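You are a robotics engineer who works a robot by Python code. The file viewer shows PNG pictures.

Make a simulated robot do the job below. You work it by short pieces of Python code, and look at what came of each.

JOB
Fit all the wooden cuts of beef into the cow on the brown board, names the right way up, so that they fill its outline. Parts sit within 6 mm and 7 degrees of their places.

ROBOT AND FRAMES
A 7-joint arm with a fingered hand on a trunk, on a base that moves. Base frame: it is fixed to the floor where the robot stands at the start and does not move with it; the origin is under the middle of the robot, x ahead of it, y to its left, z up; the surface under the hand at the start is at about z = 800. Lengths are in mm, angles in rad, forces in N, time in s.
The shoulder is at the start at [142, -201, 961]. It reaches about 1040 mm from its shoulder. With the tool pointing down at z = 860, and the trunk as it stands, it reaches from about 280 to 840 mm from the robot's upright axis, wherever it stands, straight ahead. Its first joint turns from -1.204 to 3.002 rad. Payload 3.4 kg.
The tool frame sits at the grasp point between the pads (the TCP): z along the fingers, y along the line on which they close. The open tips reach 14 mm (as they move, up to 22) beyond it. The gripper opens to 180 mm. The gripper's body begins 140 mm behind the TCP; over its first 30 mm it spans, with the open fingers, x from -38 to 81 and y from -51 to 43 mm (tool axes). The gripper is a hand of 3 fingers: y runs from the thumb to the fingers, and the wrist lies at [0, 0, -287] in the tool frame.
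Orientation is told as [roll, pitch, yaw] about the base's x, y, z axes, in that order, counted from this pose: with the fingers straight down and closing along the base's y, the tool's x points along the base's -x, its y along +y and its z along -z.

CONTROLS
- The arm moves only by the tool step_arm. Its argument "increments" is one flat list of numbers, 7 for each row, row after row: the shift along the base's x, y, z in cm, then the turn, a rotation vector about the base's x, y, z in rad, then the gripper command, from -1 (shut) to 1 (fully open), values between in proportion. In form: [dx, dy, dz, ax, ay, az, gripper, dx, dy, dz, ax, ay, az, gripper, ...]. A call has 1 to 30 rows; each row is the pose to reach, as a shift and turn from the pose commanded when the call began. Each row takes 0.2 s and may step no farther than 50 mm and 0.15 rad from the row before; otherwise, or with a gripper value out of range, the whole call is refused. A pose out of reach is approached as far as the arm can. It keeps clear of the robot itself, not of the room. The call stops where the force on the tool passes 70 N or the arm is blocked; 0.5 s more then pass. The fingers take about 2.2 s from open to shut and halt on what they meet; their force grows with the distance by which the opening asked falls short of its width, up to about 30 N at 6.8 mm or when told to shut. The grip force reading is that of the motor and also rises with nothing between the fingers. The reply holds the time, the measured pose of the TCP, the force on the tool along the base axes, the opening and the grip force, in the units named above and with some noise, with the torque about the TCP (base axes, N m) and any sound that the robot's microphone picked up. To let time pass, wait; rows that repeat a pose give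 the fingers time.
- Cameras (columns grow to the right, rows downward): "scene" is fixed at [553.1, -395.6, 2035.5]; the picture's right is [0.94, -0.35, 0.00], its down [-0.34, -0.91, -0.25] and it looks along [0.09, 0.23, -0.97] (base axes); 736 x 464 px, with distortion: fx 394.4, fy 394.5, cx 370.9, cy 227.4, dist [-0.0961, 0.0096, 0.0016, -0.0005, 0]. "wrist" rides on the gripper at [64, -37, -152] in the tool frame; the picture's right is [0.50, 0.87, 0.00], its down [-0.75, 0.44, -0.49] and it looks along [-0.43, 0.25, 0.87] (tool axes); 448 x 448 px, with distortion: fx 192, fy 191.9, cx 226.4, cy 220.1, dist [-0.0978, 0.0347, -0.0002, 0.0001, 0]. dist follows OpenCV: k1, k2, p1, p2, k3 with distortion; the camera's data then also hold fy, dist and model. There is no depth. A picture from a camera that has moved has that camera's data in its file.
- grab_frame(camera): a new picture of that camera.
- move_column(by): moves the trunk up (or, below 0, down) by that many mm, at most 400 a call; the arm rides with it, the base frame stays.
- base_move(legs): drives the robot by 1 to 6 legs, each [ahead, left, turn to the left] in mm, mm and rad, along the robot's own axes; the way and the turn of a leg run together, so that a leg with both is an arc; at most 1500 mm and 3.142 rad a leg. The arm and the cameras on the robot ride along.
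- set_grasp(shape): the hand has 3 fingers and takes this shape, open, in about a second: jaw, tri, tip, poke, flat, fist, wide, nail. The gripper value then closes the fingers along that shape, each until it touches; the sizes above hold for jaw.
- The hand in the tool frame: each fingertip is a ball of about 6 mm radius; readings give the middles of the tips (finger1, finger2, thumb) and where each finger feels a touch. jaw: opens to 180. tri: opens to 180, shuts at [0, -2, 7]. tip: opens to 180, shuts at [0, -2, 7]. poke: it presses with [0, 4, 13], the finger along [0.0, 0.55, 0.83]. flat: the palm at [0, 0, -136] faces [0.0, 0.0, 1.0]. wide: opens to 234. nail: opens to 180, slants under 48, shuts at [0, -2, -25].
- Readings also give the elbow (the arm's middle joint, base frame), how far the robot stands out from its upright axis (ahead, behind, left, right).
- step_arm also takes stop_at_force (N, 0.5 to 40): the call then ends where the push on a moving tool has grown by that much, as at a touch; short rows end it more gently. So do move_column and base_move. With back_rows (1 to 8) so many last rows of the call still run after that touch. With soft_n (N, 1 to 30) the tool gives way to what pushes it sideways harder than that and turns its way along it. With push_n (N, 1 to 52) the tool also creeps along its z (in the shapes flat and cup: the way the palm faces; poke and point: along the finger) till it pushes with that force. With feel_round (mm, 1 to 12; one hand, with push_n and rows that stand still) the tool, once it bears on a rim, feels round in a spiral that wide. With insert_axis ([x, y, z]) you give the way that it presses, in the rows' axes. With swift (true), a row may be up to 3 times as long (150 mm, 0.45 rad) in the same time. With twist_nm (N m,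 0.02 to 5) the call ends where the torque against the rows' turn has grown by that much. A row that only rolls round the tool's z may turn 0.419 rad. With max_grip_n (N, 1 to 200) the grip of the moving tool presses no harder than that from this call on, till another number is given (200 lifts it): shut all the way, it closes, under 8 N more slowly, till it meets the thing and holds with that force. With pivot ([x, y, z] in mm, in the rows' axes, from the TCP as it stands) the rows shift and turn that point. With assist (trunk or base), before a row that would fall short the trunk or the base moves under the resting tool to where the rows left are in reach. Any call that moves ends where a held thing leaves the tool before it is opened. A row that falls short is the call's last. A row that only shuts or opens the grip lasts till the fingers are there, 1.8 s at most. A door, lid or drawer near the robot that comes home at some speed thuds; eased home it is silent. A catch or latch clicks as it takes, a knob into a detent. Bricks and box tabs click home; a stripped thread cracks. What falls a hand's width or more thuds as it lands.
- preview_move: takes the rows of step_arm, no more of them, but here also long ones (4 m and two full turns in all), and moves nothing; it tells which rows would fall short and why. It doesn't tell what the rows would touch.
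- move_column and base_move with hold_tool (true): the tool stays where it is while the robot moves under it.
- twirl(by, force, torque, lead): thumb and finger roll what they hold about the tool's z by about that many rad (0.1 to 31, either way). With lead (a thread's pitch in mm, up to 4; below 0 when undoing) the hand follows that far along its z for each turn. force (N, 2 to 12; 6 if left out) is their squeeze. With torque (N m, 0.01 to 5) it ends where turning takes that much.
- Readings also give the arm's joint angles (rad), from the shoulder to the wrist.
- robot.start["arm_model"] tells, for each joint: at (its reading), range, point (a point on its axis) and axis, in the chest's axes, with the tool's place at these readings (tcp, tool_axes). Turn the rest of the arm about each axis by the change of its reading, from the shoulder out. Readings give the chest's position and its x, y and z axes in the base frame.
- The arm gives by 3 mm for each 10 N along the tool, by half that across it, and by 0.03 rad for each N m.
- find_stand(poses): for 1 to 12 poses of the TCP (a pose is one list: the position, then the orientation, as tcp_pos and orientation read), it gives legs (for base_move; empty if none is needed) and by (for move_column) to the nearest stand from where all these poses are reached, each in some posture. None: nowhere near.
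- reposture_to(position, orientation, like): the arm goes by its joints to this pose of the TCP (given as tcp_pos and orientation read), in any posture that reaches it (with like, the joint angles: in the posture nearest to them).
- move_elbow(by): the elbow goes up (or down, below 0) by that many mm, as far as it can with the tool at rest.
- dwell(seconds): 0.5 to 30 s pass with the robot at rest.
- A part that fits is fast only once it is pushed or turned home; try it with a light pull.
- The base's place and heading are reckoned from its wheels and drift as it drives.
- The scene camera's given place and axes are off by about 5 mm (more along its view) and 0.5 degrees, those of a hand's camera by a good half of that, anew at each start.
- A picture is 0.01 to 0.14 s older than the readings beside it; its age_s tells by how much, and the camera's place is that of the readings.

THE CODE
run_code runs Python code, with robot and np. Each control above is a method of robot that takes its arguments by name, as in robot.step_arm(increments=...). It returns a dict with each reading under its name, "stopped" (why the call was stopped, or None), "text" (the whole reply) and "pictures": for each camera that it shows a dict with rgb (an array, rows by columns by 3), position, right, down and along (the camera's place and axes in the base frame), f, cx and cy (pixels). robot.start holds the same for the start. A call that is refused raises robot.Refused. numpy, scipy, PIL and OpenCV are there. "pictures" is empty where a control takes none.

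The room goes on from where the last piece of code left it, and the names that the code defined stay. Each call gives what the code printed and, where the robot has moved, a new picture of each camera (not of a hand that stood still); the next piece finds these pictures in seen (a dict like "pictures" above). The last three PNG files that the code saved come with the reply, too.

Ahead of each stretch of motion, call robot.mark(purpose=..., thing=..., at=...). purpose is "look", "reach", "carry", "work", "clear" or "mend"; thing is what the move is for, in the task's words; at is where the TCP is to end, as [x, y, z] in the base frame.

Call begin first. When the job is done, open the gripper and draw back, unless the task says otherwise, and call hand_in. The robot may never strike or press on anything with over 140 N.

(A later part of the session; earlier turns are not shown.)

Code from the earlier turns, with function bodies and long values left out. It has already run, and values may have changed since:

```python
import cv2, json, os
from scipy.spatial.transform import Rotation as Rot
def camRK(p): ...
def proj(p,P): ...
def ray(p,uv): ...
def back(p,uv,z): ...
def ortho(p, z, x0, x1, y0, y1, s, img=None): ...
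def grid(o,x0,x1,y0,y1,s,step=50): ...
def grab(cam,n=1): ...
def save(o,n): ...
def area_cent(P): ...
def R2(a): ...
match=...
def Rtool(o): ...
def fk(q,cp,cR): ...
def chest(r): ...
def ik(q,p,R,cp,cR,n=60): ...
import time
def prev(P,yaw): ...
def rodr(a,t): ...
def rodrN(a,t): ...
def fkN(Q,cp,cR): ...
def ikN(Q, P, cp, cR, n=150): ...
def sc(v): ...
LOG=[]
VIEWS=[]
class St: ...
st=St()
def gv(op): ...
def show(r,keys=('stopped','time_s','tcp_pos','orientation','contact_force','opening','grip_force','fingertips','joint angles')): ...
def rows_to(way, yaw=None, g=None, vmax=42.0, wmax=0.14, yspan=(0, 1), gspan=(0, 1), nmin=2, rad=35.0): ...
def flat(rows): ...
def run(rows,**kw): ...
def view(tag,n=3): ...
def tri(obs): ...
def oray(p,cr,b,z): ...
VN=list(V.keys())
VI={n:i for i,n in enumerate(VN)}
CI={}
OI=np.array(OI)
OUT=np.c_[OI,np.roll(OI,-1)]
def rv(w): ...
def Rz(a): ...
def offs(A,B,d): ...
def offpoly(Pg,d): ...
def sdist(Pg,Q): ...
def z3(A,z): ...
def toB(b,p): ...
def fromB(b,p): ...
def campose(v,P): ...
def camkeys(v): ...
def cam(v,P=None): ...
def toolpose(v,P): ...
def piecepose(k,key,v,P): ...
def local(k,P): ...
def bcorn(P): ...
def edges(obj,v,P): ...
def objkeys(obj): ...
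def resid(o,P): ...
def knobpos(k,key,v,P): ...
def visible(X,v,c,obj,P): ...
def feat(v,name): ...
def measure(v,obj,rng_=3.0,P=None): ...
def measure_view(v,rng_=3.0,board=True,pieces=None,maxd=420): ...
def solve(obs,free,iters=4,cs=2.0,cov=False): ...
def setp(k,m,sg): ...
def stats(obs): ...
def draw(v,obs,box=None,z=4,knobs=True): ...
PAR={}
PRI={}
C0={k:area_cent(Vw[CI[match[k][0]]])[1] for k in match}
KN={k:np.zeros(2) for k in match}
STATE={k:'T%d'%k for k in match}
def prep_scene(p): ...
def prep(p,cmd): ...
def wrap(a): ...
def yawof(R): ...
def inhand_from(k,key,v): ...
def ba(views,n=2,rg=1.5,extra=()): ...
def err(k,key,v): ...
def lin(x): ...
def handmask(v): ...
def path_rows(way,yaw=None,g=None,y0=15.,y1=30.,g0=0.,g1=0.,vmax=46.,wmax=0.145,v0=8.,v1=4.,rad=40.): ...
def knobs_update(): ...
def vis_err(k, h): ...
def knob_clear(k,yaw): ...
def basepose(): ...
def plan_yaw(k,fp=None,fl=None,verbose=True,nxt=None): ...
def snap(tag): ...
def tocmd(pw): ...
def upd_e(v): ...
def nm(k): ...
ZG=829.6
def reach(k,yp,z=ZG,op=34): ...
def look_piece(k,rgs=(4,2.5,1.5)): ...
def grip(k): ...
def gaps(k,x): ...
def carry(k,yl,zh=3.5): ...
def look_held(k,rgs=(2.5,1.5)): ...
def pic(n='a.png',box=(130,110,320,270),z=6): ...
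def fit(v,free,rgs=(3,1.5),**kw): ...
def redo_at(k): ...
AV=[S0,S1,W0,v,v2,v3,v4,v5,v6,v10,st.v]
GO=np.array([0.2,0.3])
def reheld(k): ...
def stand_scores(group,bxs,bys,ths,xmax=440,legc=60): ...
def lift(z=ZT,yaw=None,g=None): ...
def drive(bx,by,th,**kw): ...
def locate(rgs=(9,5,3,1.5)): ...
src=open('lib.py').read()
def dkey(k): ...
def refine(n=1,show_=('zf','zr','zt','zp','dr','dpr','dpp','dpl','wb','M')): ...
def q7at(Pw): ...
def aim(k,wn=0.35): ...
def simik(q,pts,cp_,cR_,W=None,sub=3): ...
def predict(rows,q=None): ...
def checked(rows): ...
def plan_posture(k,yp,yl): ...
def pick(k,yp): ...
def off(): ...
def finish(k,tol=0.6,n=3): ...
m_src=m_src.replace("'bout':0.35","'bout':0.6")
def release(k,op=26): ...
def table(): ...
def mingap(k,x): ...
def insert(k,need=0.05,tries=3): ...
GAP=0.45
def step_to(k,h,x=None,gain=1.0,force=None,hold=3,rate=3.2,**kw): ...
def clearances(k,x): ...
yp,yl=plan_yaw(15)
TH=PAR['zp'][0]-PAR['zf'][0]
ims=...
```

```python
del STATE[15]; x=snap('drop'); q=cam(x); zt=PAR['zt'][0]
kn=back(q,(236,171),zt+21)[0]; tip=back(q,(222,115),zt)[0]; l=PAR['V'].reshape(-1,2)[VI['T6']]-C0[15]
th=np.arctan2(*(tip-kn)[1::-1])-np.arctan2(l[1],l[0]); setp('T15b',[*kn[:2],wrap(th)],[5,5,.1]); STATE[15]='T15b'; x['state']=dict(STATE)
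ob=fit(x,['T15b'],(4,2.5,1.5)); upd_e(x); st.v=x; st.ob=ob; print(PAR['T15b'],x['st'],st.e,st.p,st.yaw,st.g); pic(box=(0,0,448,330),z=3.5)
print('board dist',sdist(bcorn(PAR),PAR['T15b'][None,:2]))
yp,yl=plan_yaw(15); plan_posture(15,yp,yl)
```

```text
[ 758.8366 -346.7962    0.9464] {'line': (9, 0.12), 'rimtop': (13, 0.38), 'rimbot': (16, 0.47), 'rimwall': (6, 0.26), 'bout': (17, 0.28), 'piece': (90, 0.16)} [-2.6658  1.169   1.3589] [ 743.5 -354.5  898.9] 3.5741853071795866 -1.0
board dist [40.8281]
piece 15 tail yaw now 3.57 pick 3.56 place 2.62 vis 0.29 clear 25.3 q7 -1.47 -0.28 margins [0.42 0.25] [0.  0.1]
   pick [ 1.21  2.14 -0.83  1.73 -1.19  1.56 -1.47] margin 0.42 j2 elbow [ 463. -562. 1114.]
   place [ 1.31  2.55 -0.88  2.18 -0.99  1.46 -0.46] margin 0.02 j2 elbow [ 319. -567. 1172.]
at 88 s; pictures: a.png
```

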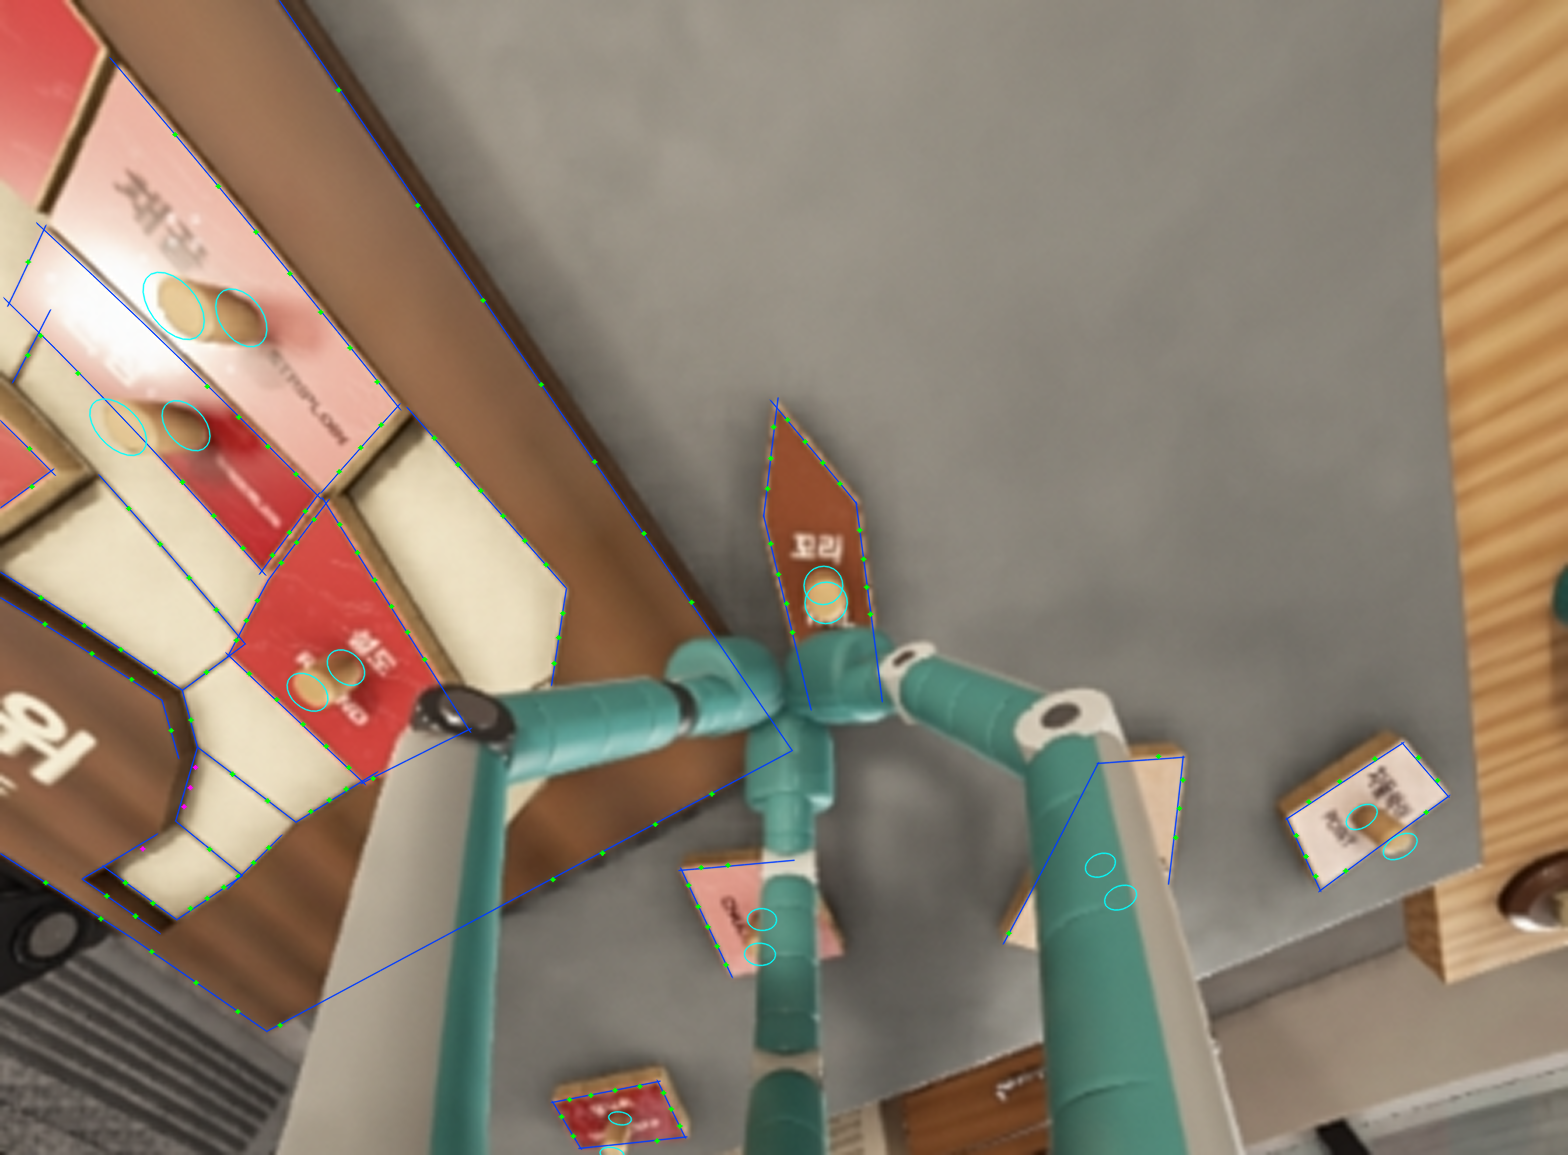

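```python
st.t0=np.zeros(2)
def flat(rows):
    inc=[]; n=len(rows)
    for i,(p,y,g) in enumerate(rows):
        w=np.array([0,0,y-st.yaw])
        if np.abs(st.t0).max()>1e-6: w=Rot.from_matrix(Rz(y-st.yaw)@rv(np.r_[-st.t0*(i+1)/n,0])).as_rotvec()
        inc+=[*((p-st.p)/10).tolist(),*map(float,w),float(g)]
    return inc
ROWS=[]
def run(rows,**kw):
    for i in range(0,len(rows),30):
        ch=rows[i:i+30]
        r=robot.step_arm(increments=flat(ch),**kw); LOG.append({k:v for k,v in r.items() if k!='pictures'}); st.r=r; ROWS.append((ch,kw)); st.t0=np.zeros(2)
        if 'heard' in r: print('HEARD',r['heard'])
        if r['stopped']:
            print('STOPPED',r['stopped']); st.p=np.array(r['tcp_pos'],float); st.g=ch[-1][2]
            st.yaw=st.yaw+wrap(r['orientation'][2]-st.yaw); st.t0=R2(st.yaw)@[r['orientation'][0],0]+R2(st.yaw)@[0,r['orientation'][1]]; return r
        st.p,st.yaw,st.g=ch[-1][0].copy(),ch[-1][1],ch[-1][2]
    return r
st.t0=R2(st.yaw)@np.array(st.r['orientation'][:2])
GRIP=11
s2=open('lib2.py').read(); i0=s2.index('def grip(k)'); i1=s2.index('def clearances'); exec(s2[i0:i1].replace('max_grip_n=15','max_grip_n=GRIP').replace("(p,st.yaw,-1.0)]","(p,st.yaw,-1.0),(p,st.yaw,-1.0)]").replace('9<r','8<r'))
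T=PAR['T15b']; st.e=st.e*0.7; tp=tocmd([*(T[:2]+R2(T[2])@KN[15]-R2(yp)@GO),ZG])
robot.mark(purpose='mend',thing=nm(15),at=tp.tolist())
r=run(checked(path_rows([[tp[0],tp[1],872],tp],yaw=yp-PAR[st.B][2],g=gv(30),y0=0,g1=38,v1=5,vmax=22)))
look_piece(15); pic('b.png',z=4)
if np.abs(st.d).max()<4: grip(15); pic(); print(st.r['fingertips'],st.r['touch'])
```

```text
pred q [ 1.2   2.15 -0.83  1.73 -1.18  1.55 -1.46] margin 0.41 j2 elbow [ 464. -560. 1117.] min z 1117.0 rows 6
 at 15 off [-3.06  1.41] z 832.6 moved [-0.158 -0.614 -0.004] n 20 e [ 1.  -1.2  3.9] {'line': (4, 0.13), 'rimtop': (9, 0.07), 'rimbot': (3, 0.62), 'bout': (10, 0.25), 'piece': (74, 0.09)} F [0.5, -0.3, 0.8]
 grip 15 op 12.8 10.9 knob [1.06 0.05] H [  0.771   0.011  -2.713 -19.668  -0.001  -0.009] turned -0.084 n 16 F [-0.3, 0.0, -0.1]
[[8.6, 6.5, 7.1], [-9.5, 6.3, 5.2], [-0.3, -11.0, 6.2]] [[5.2, 3.9, 6.3], [-5.6, 3.8, 6.1], [-0.4, -6.5, 5.8]]
at 92 s; pictures: scene, wrist, b.png, a.png
```

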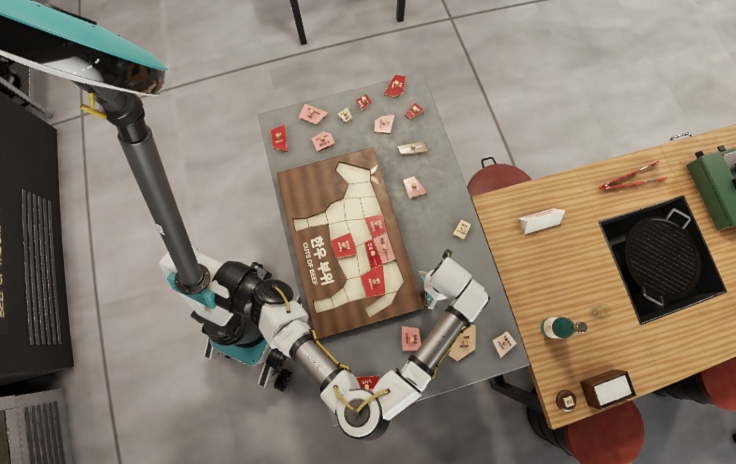

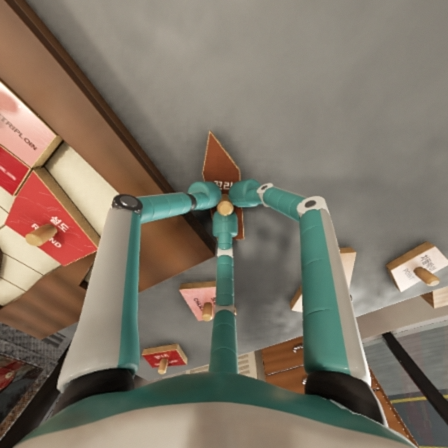

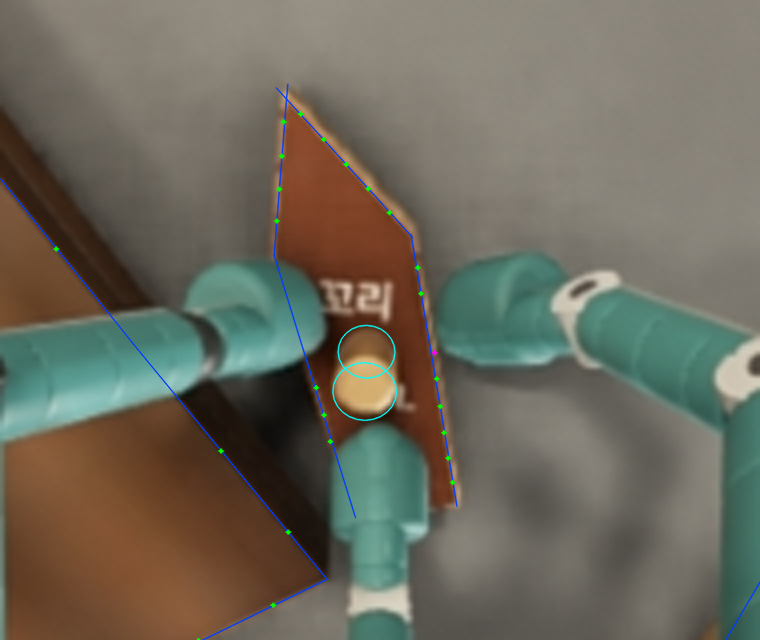

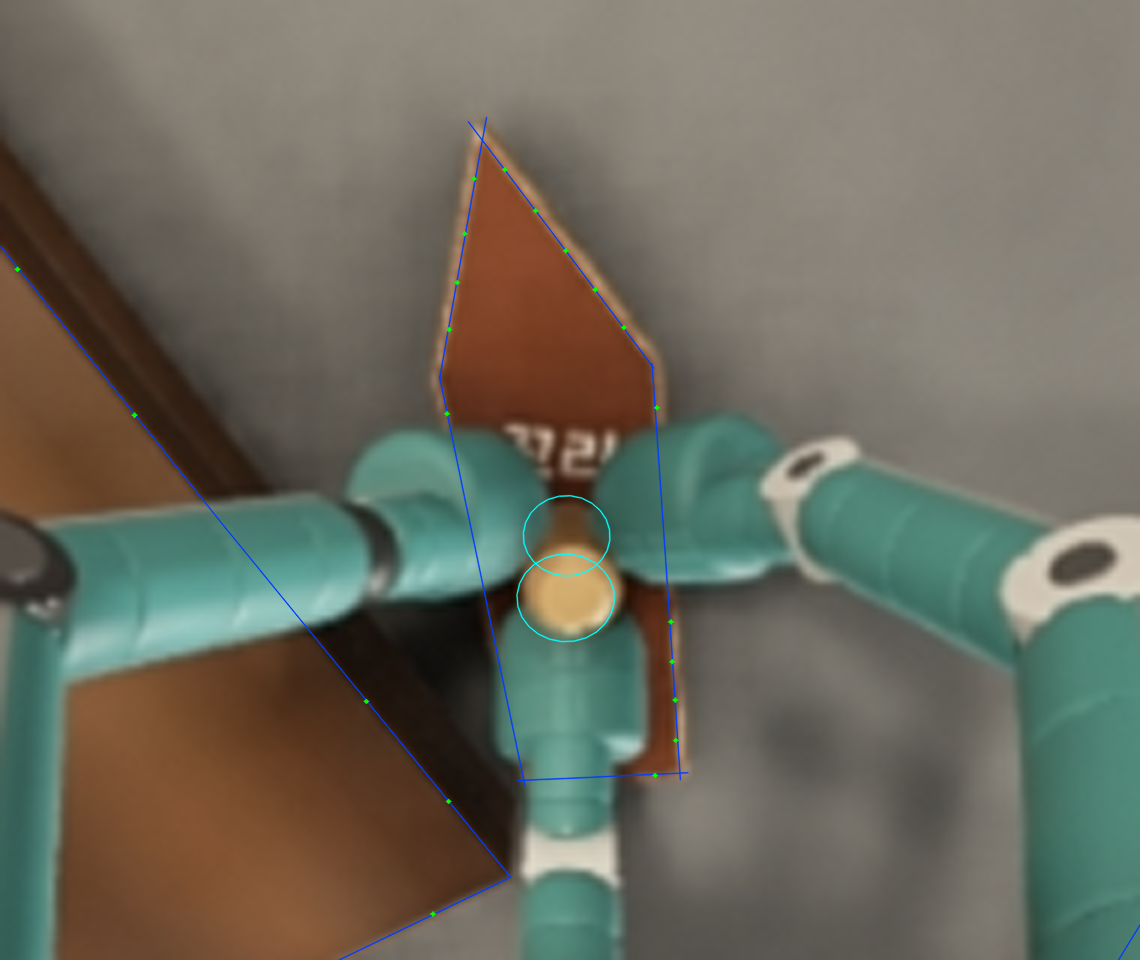

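```python
AV.append(st.v)
carry(15,yl,zh=4); AV.append(st.v); ob,sd=refine(1); TH=PAR['zp'][0]-PAR['zf'][0]; reheld(15); show(st.r); st.ob=fit(st.v,[STATE[15]],(1.5,)); pic(box=(100,70,350,290),z=6)
```

```text
pred q [ 1.31  2.55 -0.87  2.19 -0.99  1.47 -0.53] margin 0.02 j2 elbow [ 318. -567. 1173.] min z 1122.0 rows 12
 held 15 x [-1.785 -0.538 -0.002] aim [0.151 0.096 0.003] h 16.15 tilt [0.001 0.002] gaps {'rim': -1.39, 14: 1.52} dH [-0.062 -0.208 -0.008 -0.023  0.001  0.001] n 12 e [-1.9 -2.   3.1] F [0.0, 0.5, -0.1]
{'line': (1060, 0.06), 'rimtop': (351, 0.18), 'rimbot': (735, 0.2), 'bout': (580, 0.28), 'piece': (2120, 0.13), 'rimwall': (531, 0.17)}
{'zf': [813.3], 'zr': [823.31], 'zt': [808.83], 'zp': [825.67], 'dr': [0.11], 'dpr': [1.44], 'dpp': [1.26], 'dpl': [0.69], 'wb': [-0.02, -0.18], 'M': [0.0011, 0.0016, 0.0001, 2.2331, 0.9465, 0.7946]}
[-1.6905 -0.5215 -0.0022] 16.218851206594763 {'rim': -1.29, 14: 1.56}
{'stopped': None, 'time_s': 95.2, 'tcp_pos': [593.7, -338.8, 861.1], 'orientation': [0.001, 0.006, 2.709], 'contact_force': [0.0, 0.5, -0.1], 'opening': 12.7, 'grip_force': 11.0, 'fingertips': [[8.6, 6.5, 7.1], [-9.5, 6.3, 5.2], [-0.3, -11.0, 6.2]], 'joint angles': [1.531, 2.375, -0.869, 2.183, -1.105, 1.674, -0.4]}
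at 95 s; pictures: scene, wrist, a.png
```

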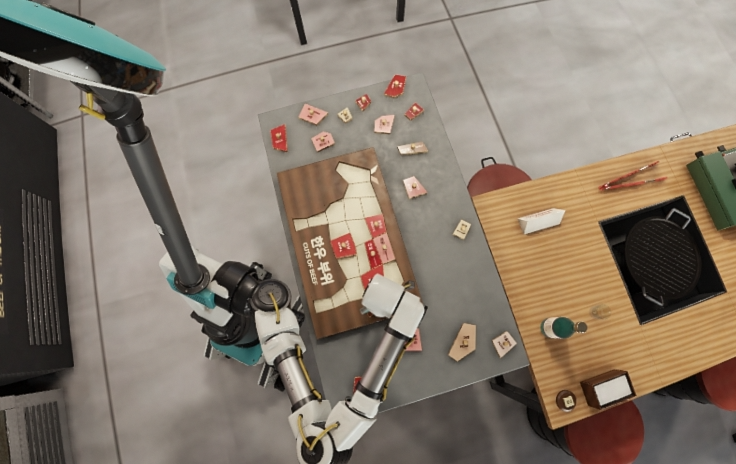

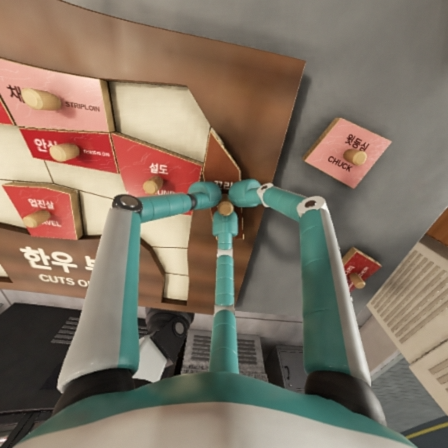

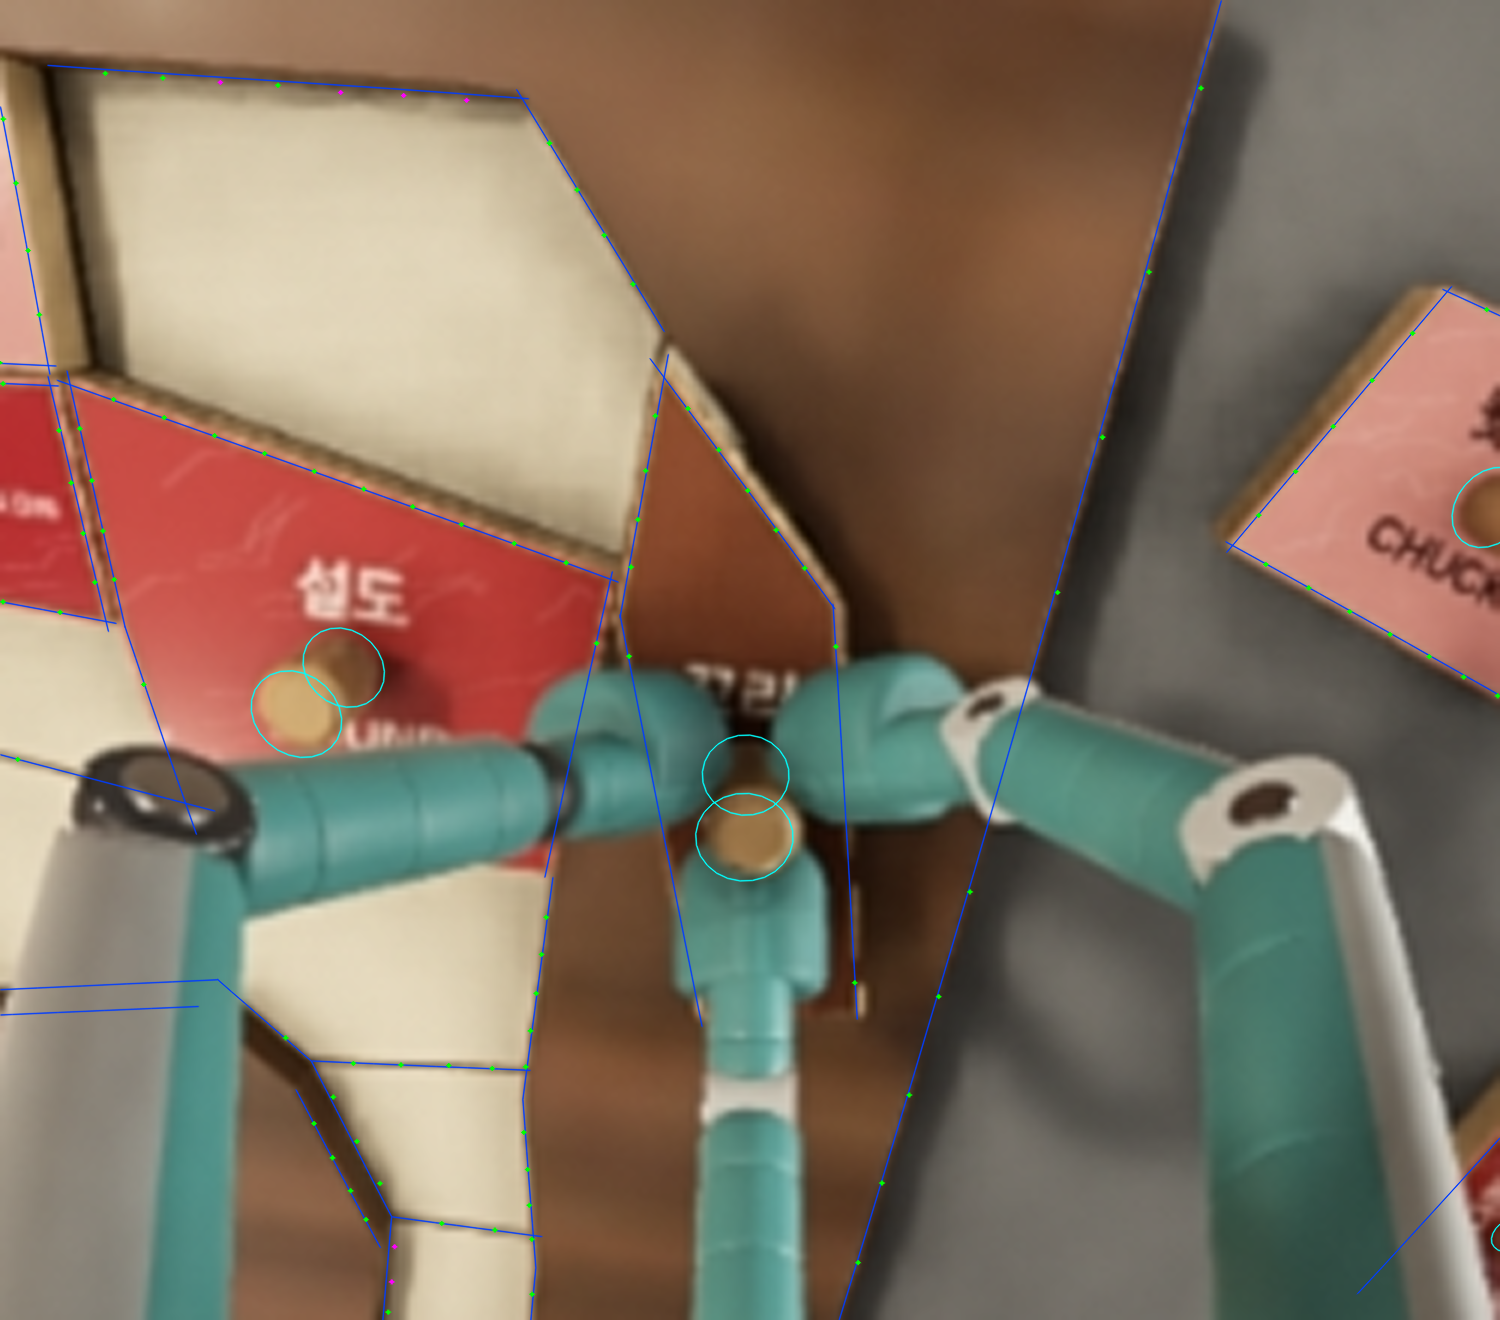

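```python
e_src=src[src.index('def edges('):src.index('def handmask(')].replace("'dpr' if k in RED|BROWN else 'dpl'","dkey(k)").replace("'dpr' if obj[1] in RED|BROWN else 'dpl'","dkey(obj[1])")
e_src=e_src.replace("P['dr'][0]); z=","P['drb' if obj[0]=='rimbot' else 'dr'][0]); z=").replace("return ['V','zf','dr']","return ['V','zf','drb']")
e_src=e_src.replace("elif o['obj'][0] in('rimtop','rimbot'): d=d+P['rb'][0]","elif o['obj'][0] in('rimtop','rimbot','rimwall'): d=d+P['rb'][('rimtop','rimbot','rimwall').index(o['obj'][0])]")
exec(e_src); setp('drb',0,1.5); setp('rb',[0,0,0],0.15)
m_src=m_src.replace("if obj[0]=='rimtop' and hw>0.1: continue","if obj[0]=='rimtop' and hw>-1.2: continue").replace("if obj[0]=='rimbot' and hw<=0.1: continue","if obj[0]=='rimbot' and hw<=1.0: continue"); exec(m_src)
def refine(n=1,show_=('zf','zr','zt','zp','dr','drb','rb','dpr','dpp','dpl','wb','M')):
    ob,sd=ba(AV,n,1.5,extra=['dpp','drb']); knobs_update(); print({k:PAR[k].round(4 if k=='M' else 2).tolist() for k in show_}); return ob,sd
t0=time.time(); ob,sd=refine(2); print(time.time()-t0,len(AV)); TH=PAR['zp'][0]-PAR['zf'][0]; reheld(15); table()
print({n:sd['V'].reshape(-1,2)[i].round(2).tolist() for n,i in VI.items() if n in('T6','T7','Q1','Q2','Q3','M3')})
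for t in('rimtop','rimbot','rimwall'):
    d={}
    for o in ob:
        if o['obj'][0]==t and o['v']['kind']=='wrist':
            for i,r_ in zip(o['i'],o['r']*o['sig']): d.setdefault(VN[OUT[i,0]]+VN[OUT[i,1]],[]).append(r_)
    print(t,{k:(len(x),round(float(np.median(x)),2)) for k,x in d.items()})
```

```text
{'line': (1059, 0.05), 'rimbot': (658, 0.17), 'bout': (579, 0.26), 'piece': (2121, 0.13), 'rimtop': (255, 0.13), 'rimwall': (533, 0.15)}
{'zf': [813.43], 'zr': [823.3], 'zt': [808.8], 'zp': [825.68], 'dr': [0.13], 'drb': [-0.35], 'rb': [-0.02, -0.07, -0.03], 'dpr': [1.44], 'dpp': [1.28], 'dpl': [0.72], 'wb': [-0.03, -0.21], 'M': [0.0016, 0.0015, 0.0001, 2.1879, 0.8066, 0.8386]}
35.64092683792114 29
[-1.7124 -0.5915 -0.0033] 16.26916643540062 {'rim': -1.34, 14: 1.61}
{10: [0.121, -0.13, 0.003], 12: [-0.247, 0.616, -0.001], 14: [0.813, -0.358, -0.001], 19: [-0.0, 0.837, 0.013], 21: [-0.044, -0.096, 0.003]}
{'T6': [0.22, 0.18], 'T7': [0.17, 0.16], 'Q1': [0.27, 0.21], 'Q2': [0.28, 0.2], 'Q3': [0.3, 0.19], 'M3': [0.17, 0.17]}
rimtop {'H4H3': (1, 0.19), 'F3F2': (4, -0.01), 'F2B2': (10, -0.07), 'B25B35': (2, 0.02), 'B35B4': (6, -0.0), 'Q3Q2': (7, 0.01), 'G3G2': (5, -0.16), 'G2K2': (11, -0.15), 'K2L5': (15, -0.06), 'L5T7': (14, -0.0), 'K1G1': (19, 0.04), 'G1G4': (31, 0.06), 'Q2Q1': (9, 0.03), 'Q1T6': (8, -0.07), 'T6T5': (4, -0.1), 'T7Q3': (44, 0.14), 'H3L1': (1, -0.11), 'B0B1': (2, 0.15), 'B1F1': (5, 0.29), 'F1F4': (3, 0.03), 'B4K1': (1, -0.05), 'H0H4': (3, -0.02), 'T5T4': (26, -0.01), 'T3T2': (2, -0.37), 'T2T1': (14, -0.27), 'T1H2': (4, -0.08), 'H2H1': (4, -0.1)}
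rimbot {'L1B0': (11, -0.22), 'B0B1': (11, 0.08), 'B1F1': (25, -0.37), 'G1G4': (14, -0.2), 'Q1T6': (17, 0.07), 'T6T5': (20, -0.04), 'T5T4': (33, 0.18), 'T3T2': (37, 0.11), 'T2T1': (44, 0.04), 'T1H2': (25, 0.06), 'H2H1': (2, -0.02), 'H1H0': (37, -0.06), 'F1F4': (1, 0.09), 'B4K1': (6, -0.17), 'K1G1': (6, -0.24), 'T4T3': (42, 0.2), 'T7Q3': (24, -0.35), 'F4F3': (7, 0.14), 'B2B25': (22, 0.1), 'B35B4': (60, 0.07), 'G4G3': (24, 0.12), 'G3G2': (32, 0.05), 'G2K2': (18, -0.09), 'K2L5': (41, -0.0), 'L5T7': (30, -0.11), 'Q3Q2': (12, 0.13), 'Q2Q1': (32, 0.03), 'F3F2': (3, 0.07), 'F2B2': (4, 0.03), 'H3L1': (2, 0.05), 'H0H4': (2, 0.07)}
rimwall {'H1H0': (39, 0.09), 'B1F1': (24, 0.09), 'F1F4': (1, -0.14), 'G1G4': (9, 0.14), 'T5T4': (15, -0.07), 'T4T3': (34, -0.08), 'T2T1': (39, -0.06), 'T7Q3': (17, -0.13), 'L1B0': (9, 0.28), 'B0B1': (10, -0.07), 'F4F3': (6, -0.13), 'B2B25': (22, -0.03), 'G4G3': (24, -0.16), 'G3G2': (29, 0.07), 'G2K2': (20, 0.29), 'K2L5': (32, 0.0), 'T3T2': (33, -0.05), 'H0H4': (5, -0.17), 'B35B4': (41, -0.14), 'T1H2': (19, -0.02), 'L5T7': (26, 0.01), 'Q2Q1': (32, 0.08), 'T6T5': (18, -0.06), 'Q3Q2': (3, 0.13), 'F3F2': (2, -0.1), 'F2B2': (4, -0.02), 'Q1T6': (13, 0.01), 'H3L1': (2, -0.06), 'B4K1': (1, -0.04), 'K1G1': (4, -0.03)}
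at 95 s; pictures: none, as the robot has not moved
```

```python
st.aim=aim(15,0.15); print(st.aim,gaps(15,st.aim))
step_to(15,13.0,gain=0.8)
```

```text
[0.1823 0.1117 0.003 ] {'rim': 0.35, 14: 0.46}
  dq [-2 -3 -9  0 -7 -9  2] cmd [1.516 0.563 0.005] -3.3
 held 15 x [0.342 0.355 0.008] aim [0.182 0.112 0.003] h 12.37 tilt [0.002 0.002] gaps {'rim': 0.03, 14: 0.1} dH [-0.031 -0.148  0.002 -0.039 -0.     0.001] n 13 e [-1.3 -1.6  2.4] F [-0.1, 0.5, 0.6]
at 96 s; pictures: scene, wrist
```

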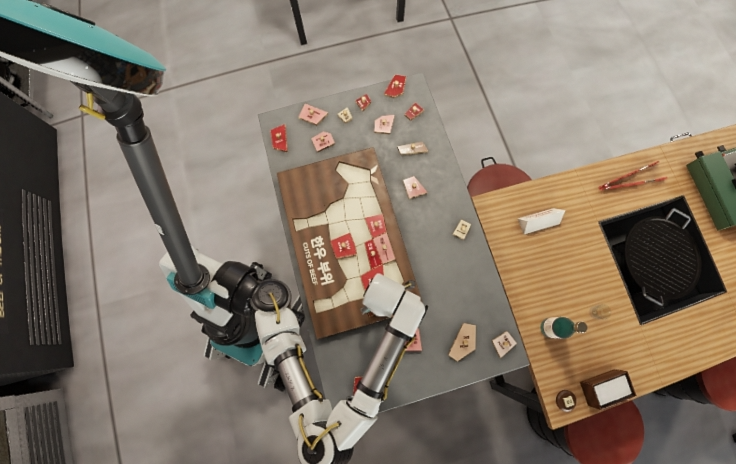

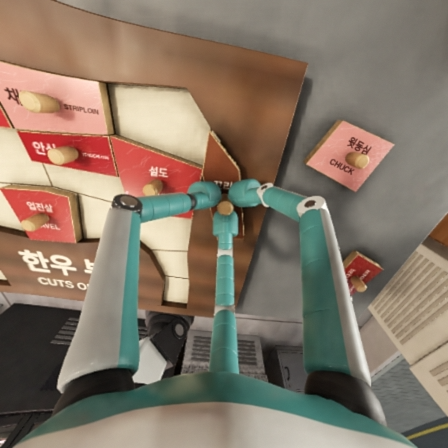

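```python
step_to(15,6.5,gain=1.0,force=4,rate=1.6,hold=1); pic()
```

```text
dq [  2  -2 -14   6  -9 -10   0] cmd [-0.159 -0.244 -0.005] -5.9
 held 15 x [ 0.717 -0.068  0.002] aim [0.182 0.112 0.003] h 7.70 tilt [0.003 0.   ] gaps {'rim': -0.0, 14: 0.66} dH [ 0.035 -0.203 -0.003 -0.017 -0.001  0.002] n 13 e [-0.7 -1.9  3.6] F [-0.7, 0.0, 1.3]
at 98 s; pictures: scene, wrist, a.png
```

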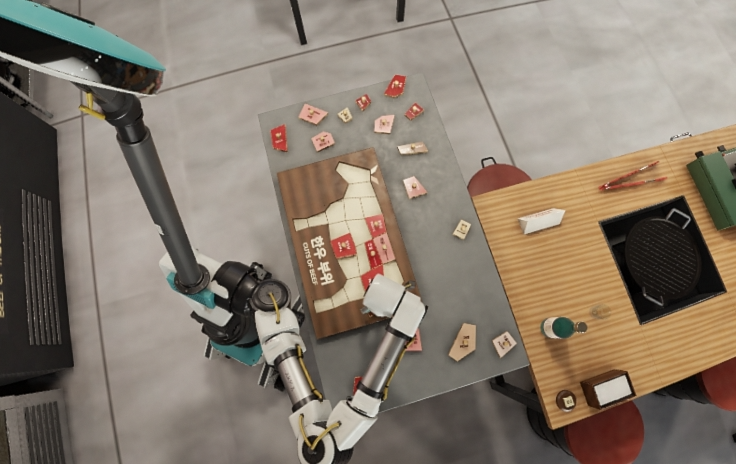

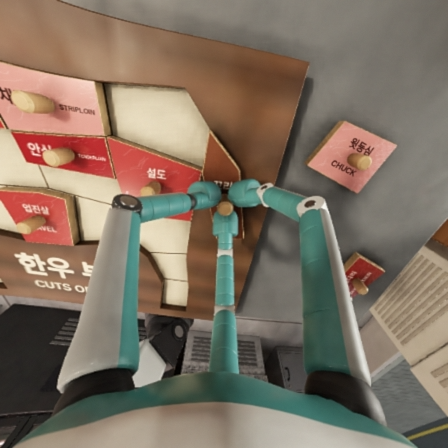

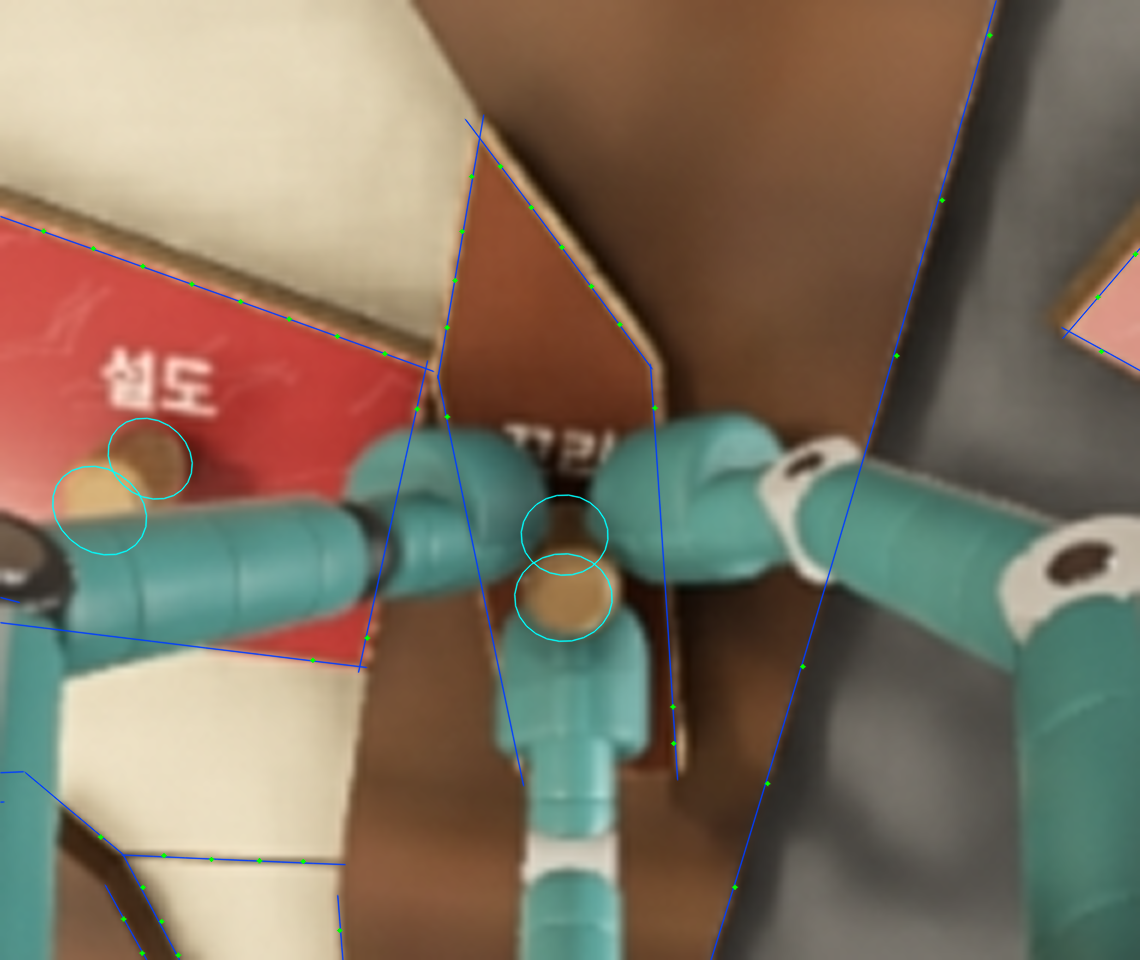

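```python
def finish(k,tol=0.5,n=2,aimx=None):
    st.aim=aim(k,1.2) if aimx is None else np.array(aimx,float)
    if st.h>2: step_to(k,0.5,gain=0.9,force=5 if st.h>9 else None)
    if st.h>2.5: raise RuntimeError('not down')
    for i in range(n):
        if off()[0]<tol and off()[1]<0.013 and st.h<1.4: break
        step_to(k,0.7,gain=0.9)
    st.h=min(st.h,1.2); release(k); AV.append(st.v)
finish(15,aimx=[0,-0.1,0]); pic()
yp,yl=plan_yaw(18); plan_posture(18,yp,yl)
yp,yl=plan_yaw(17); plan_posture(17,yp,yl)
```

```text
dq [  7   5 -17   8  -8 -11  -3] cmd [-0.646 -0.029 -0.002] -7.2
 held 15 x [-0.631  0.604  0.009] aim [ 0.  -0.1  0. ] h 3.56 tilt [ 0.004 -0.004] gaps {'rim': -0.36, 14: 0.0} dH [ 0.209 -0.674  0.003 -0.017 -0.002  0.002] n 14 e [-1.5 -1.7  6.6] F [-0.7, 1.6, 8.5]
Traceback (most recent call last):
  File "code66", line 10, in <module>
    finish(15,aimx=[0,-0.1,0]); pic()
    ~~~~~~^^^^^^^^^^^^^^^^^^^^
  File "code66", line 5, in finish
    if st.h>2.5: raise RuntimeError('not down')
                 ^^^^^^^^^^^^^^^^^^^^^^^^^^^^^^
RuntimeError: not down
at 99 s; pictures: scene, wrist
```

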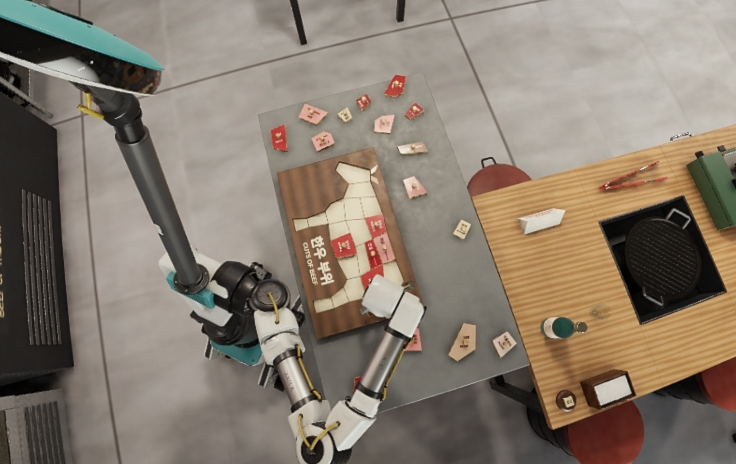

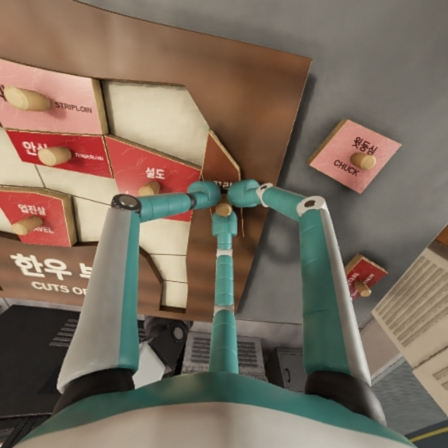

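```python
print(st.r['text']); print(LOG[-2]['torque'],LOG[-2]['contact_force'],LOG[-3]['torque'])
a=VIEWS[-2]['rgb'][110:260,160:290]; b=VIEWS[-1]['rgb'][110:260,160:290]
f=lambda im: cv2.resize(255*(np.clip(im,0,255)/255)**0.65,None,fx=7,fy=7,interpolation=cv2.INTER_CUBIC)
save(np.hstack([f(a),f(b)]),'a.png'); pic('b.png',box=(60,60,340,300),z=5)
```

```text
time_s: 99.0
tcp_pos: [594.5, -337.5, 849.4]
orientation: [-0.002, 0.009, 2.709]
contact_force: [-0.7, 1.6, 8.5]
mean force: [-1.48, 2.32, 7.65]
torque: [0.02, -0.01, -0.01]
opening: 13.7
grip_force: 11.3
shape: jaw
fingertips: [[7.6, 4.4, 5.8], [-9.9, 4.9, 6.3], [0.0, -11.2, 6.3]]
touch: [[5.2, 3.0, 6.6], [-6.7, 2.9, 6.2], [-0.1, -6.8, 5.9]]
joint angles: [1.538, 2.375, -0.909, 2.197, -1.129, 1.644, -0.401]
elbow: [353.8, -602.5, 1094.0]
joints allow a turn about the tool's z of: [3.491, -2.618]
trunk travel left (down, up): [-82.0, 460.0]
robot x, y, heading: [65.7, -197.3, 0.789]
stands out: [431.0, 284.0, 269.0, 593.0]
chest position: [155.5, -112.0, 974.6]
chest axes: [[0.6426, 0.6538, -0.3995], [-0.7119, 0.7022, 0.004], [0.2832, 0.2819, 0.9167]]
[0.03, 0.01, 0.01] [-0.7, 0.0, 1.3] [0.0, -0.01, 0.01]
at 99 s; pictures: a.png, b.png
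```

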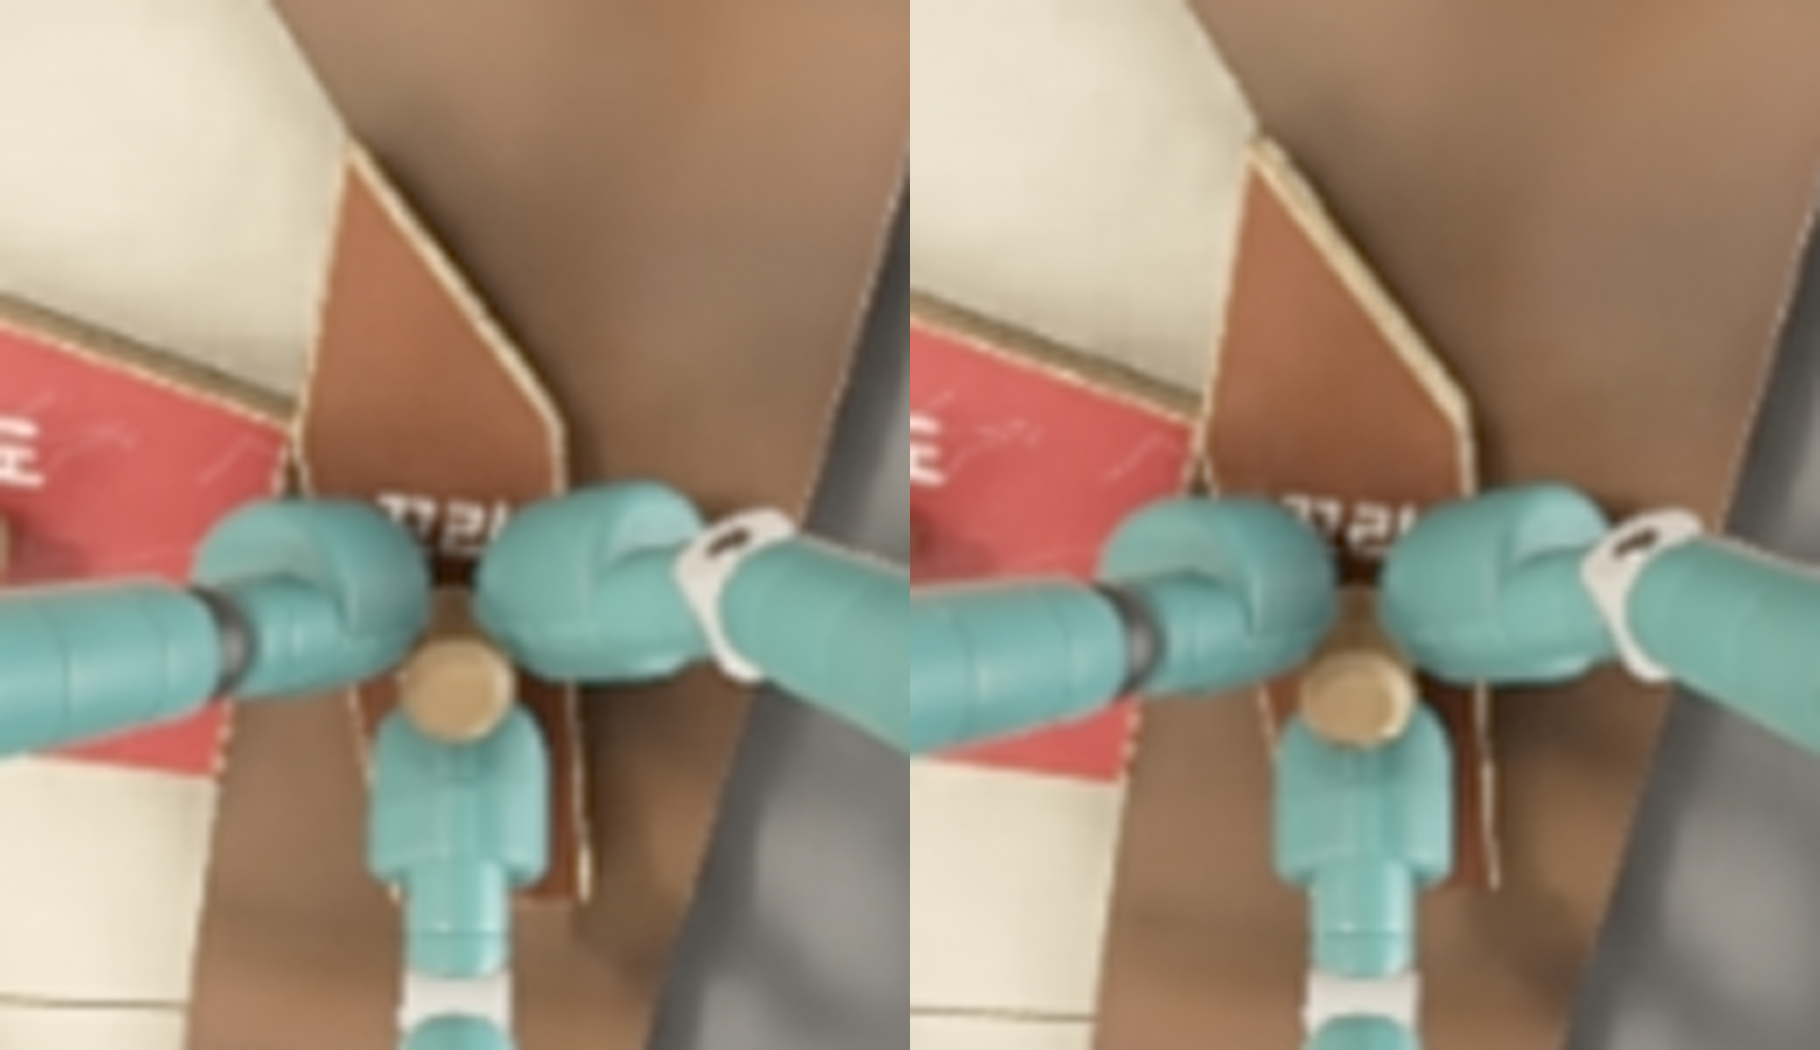

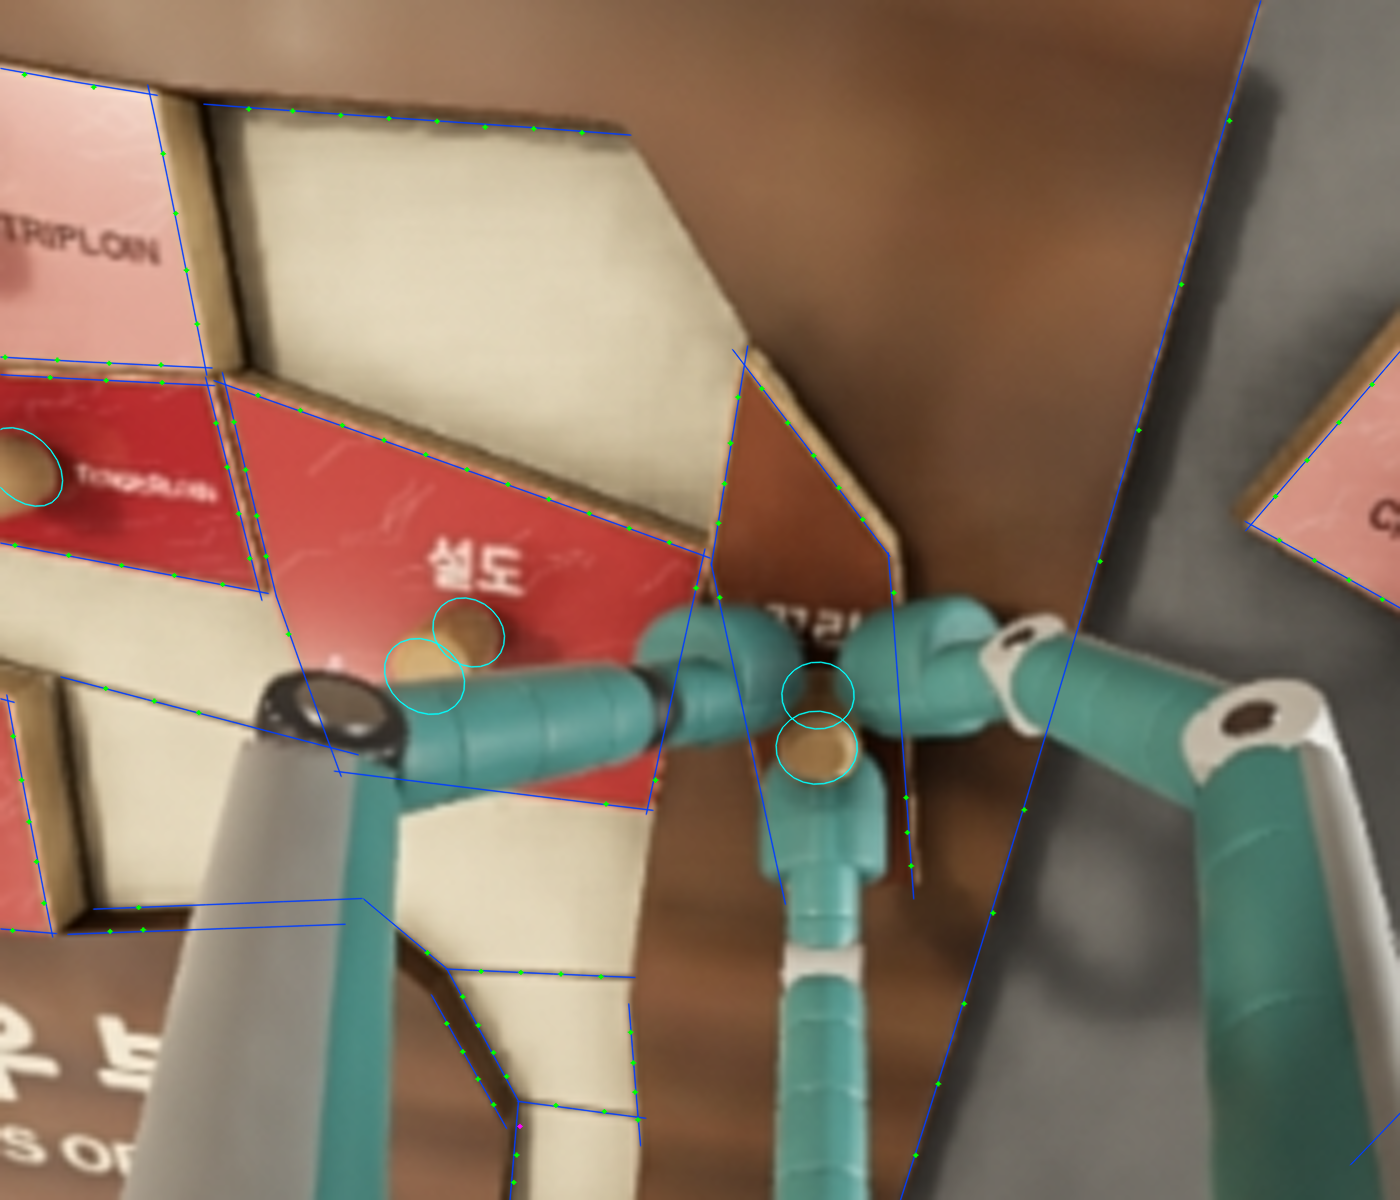

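```python
hk=STATE[15]; keep=PAR[hk].copy()
for x in VIEWS[-4:]:
    PRI[hk]=(st.H.copy(),np.array([1,1,.04,.6,.08,.08])); PAR[hk]=keep.copy()
    ob=fit(x,[hk],(2.5,1.5,1.5)); o=[o for o in ob if o['obj'][:2]==('piece',15)][0]; e,w=err(15,hk,x)
    R,p=piecepose(15,hk,x,PAR); L=z3(local(15,PAR),0)@R.T+p
    print((PAR[hk]-st.H).round(3),e[:2].round(2),round(e[2]-PAR['zp'][0],2),w.round(3),'corner h',dict(zip([VN[i] for i in CI['tail']],(L[:,2]-PAR['zp'][0]).round(1).tolist())),(o['r']*o['sig']).round(2))
save(draw(x,ob,(160,110,290,260),9),'a.png')
```

```text
[-0.162 -0.117 -0.01  -0.022  0.023  0.022] [-1.73 -0.54] 16.2 [-0.028 -0.008 -0.004] corner h {'T7': 15.7, 'Q3': 15.7, 'Q2': 16.6, 'Q1': 16.8, 'T6': 16.2} [ 0.   -0.05  0.03 -0.   -0.08 -0.05  0.08  0.07  0.17  0.15 -0.07 -0.36]
[-0.186 -0.228  0.001 -0.129  0.014  0.042] [0.52 0.36] 12.28 [-0.028 -0.03   0.006] corner h {'T7': 12.4, 'Q3': 10.6, 'Q2': 11.6, 'Q1': 13.5, 'T6': 13.6} [-0.17 -0.17  0.03  0.02  0.09 -0.01 -0.01 -0.07  0.01  0.24  0.07 -0.08 -0.21]
[-0.21  -0.275 -0.006 -0.109 -0.017  0.052] [ 0.97 -0.1 ] 7.61 [-0.003 -0.053 -0.   ] corner h {'T7': 8.8, 'Q3': 4.9, 'Q2': 5.3, 'Q1': 9.2, 'T6': 10.8} [-0.21 -0.23  0.03  0.07  0.05  0.05  0.03 -0.06 -0.07  0.15  0.12 -0.1  -0.13]
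[-0.218 -0.831 -0.002 -0.09  -0.043  0.075] [-0.18  0.57] 3.5 [ 0.012 -0.087  0.004] corner h {'T7': 5.8, 'Q3': -0.8, 'Q2': -0.8, 'Q1': 5.9, 'T6': 9.0} [-0.25 -0.08 -0.18  0.02  0.18  0.08  0.08 -0.   -0.11 -0.05  0.16  0.09 -0.02 -0.12]
at 99 s; pictures: a.png
```

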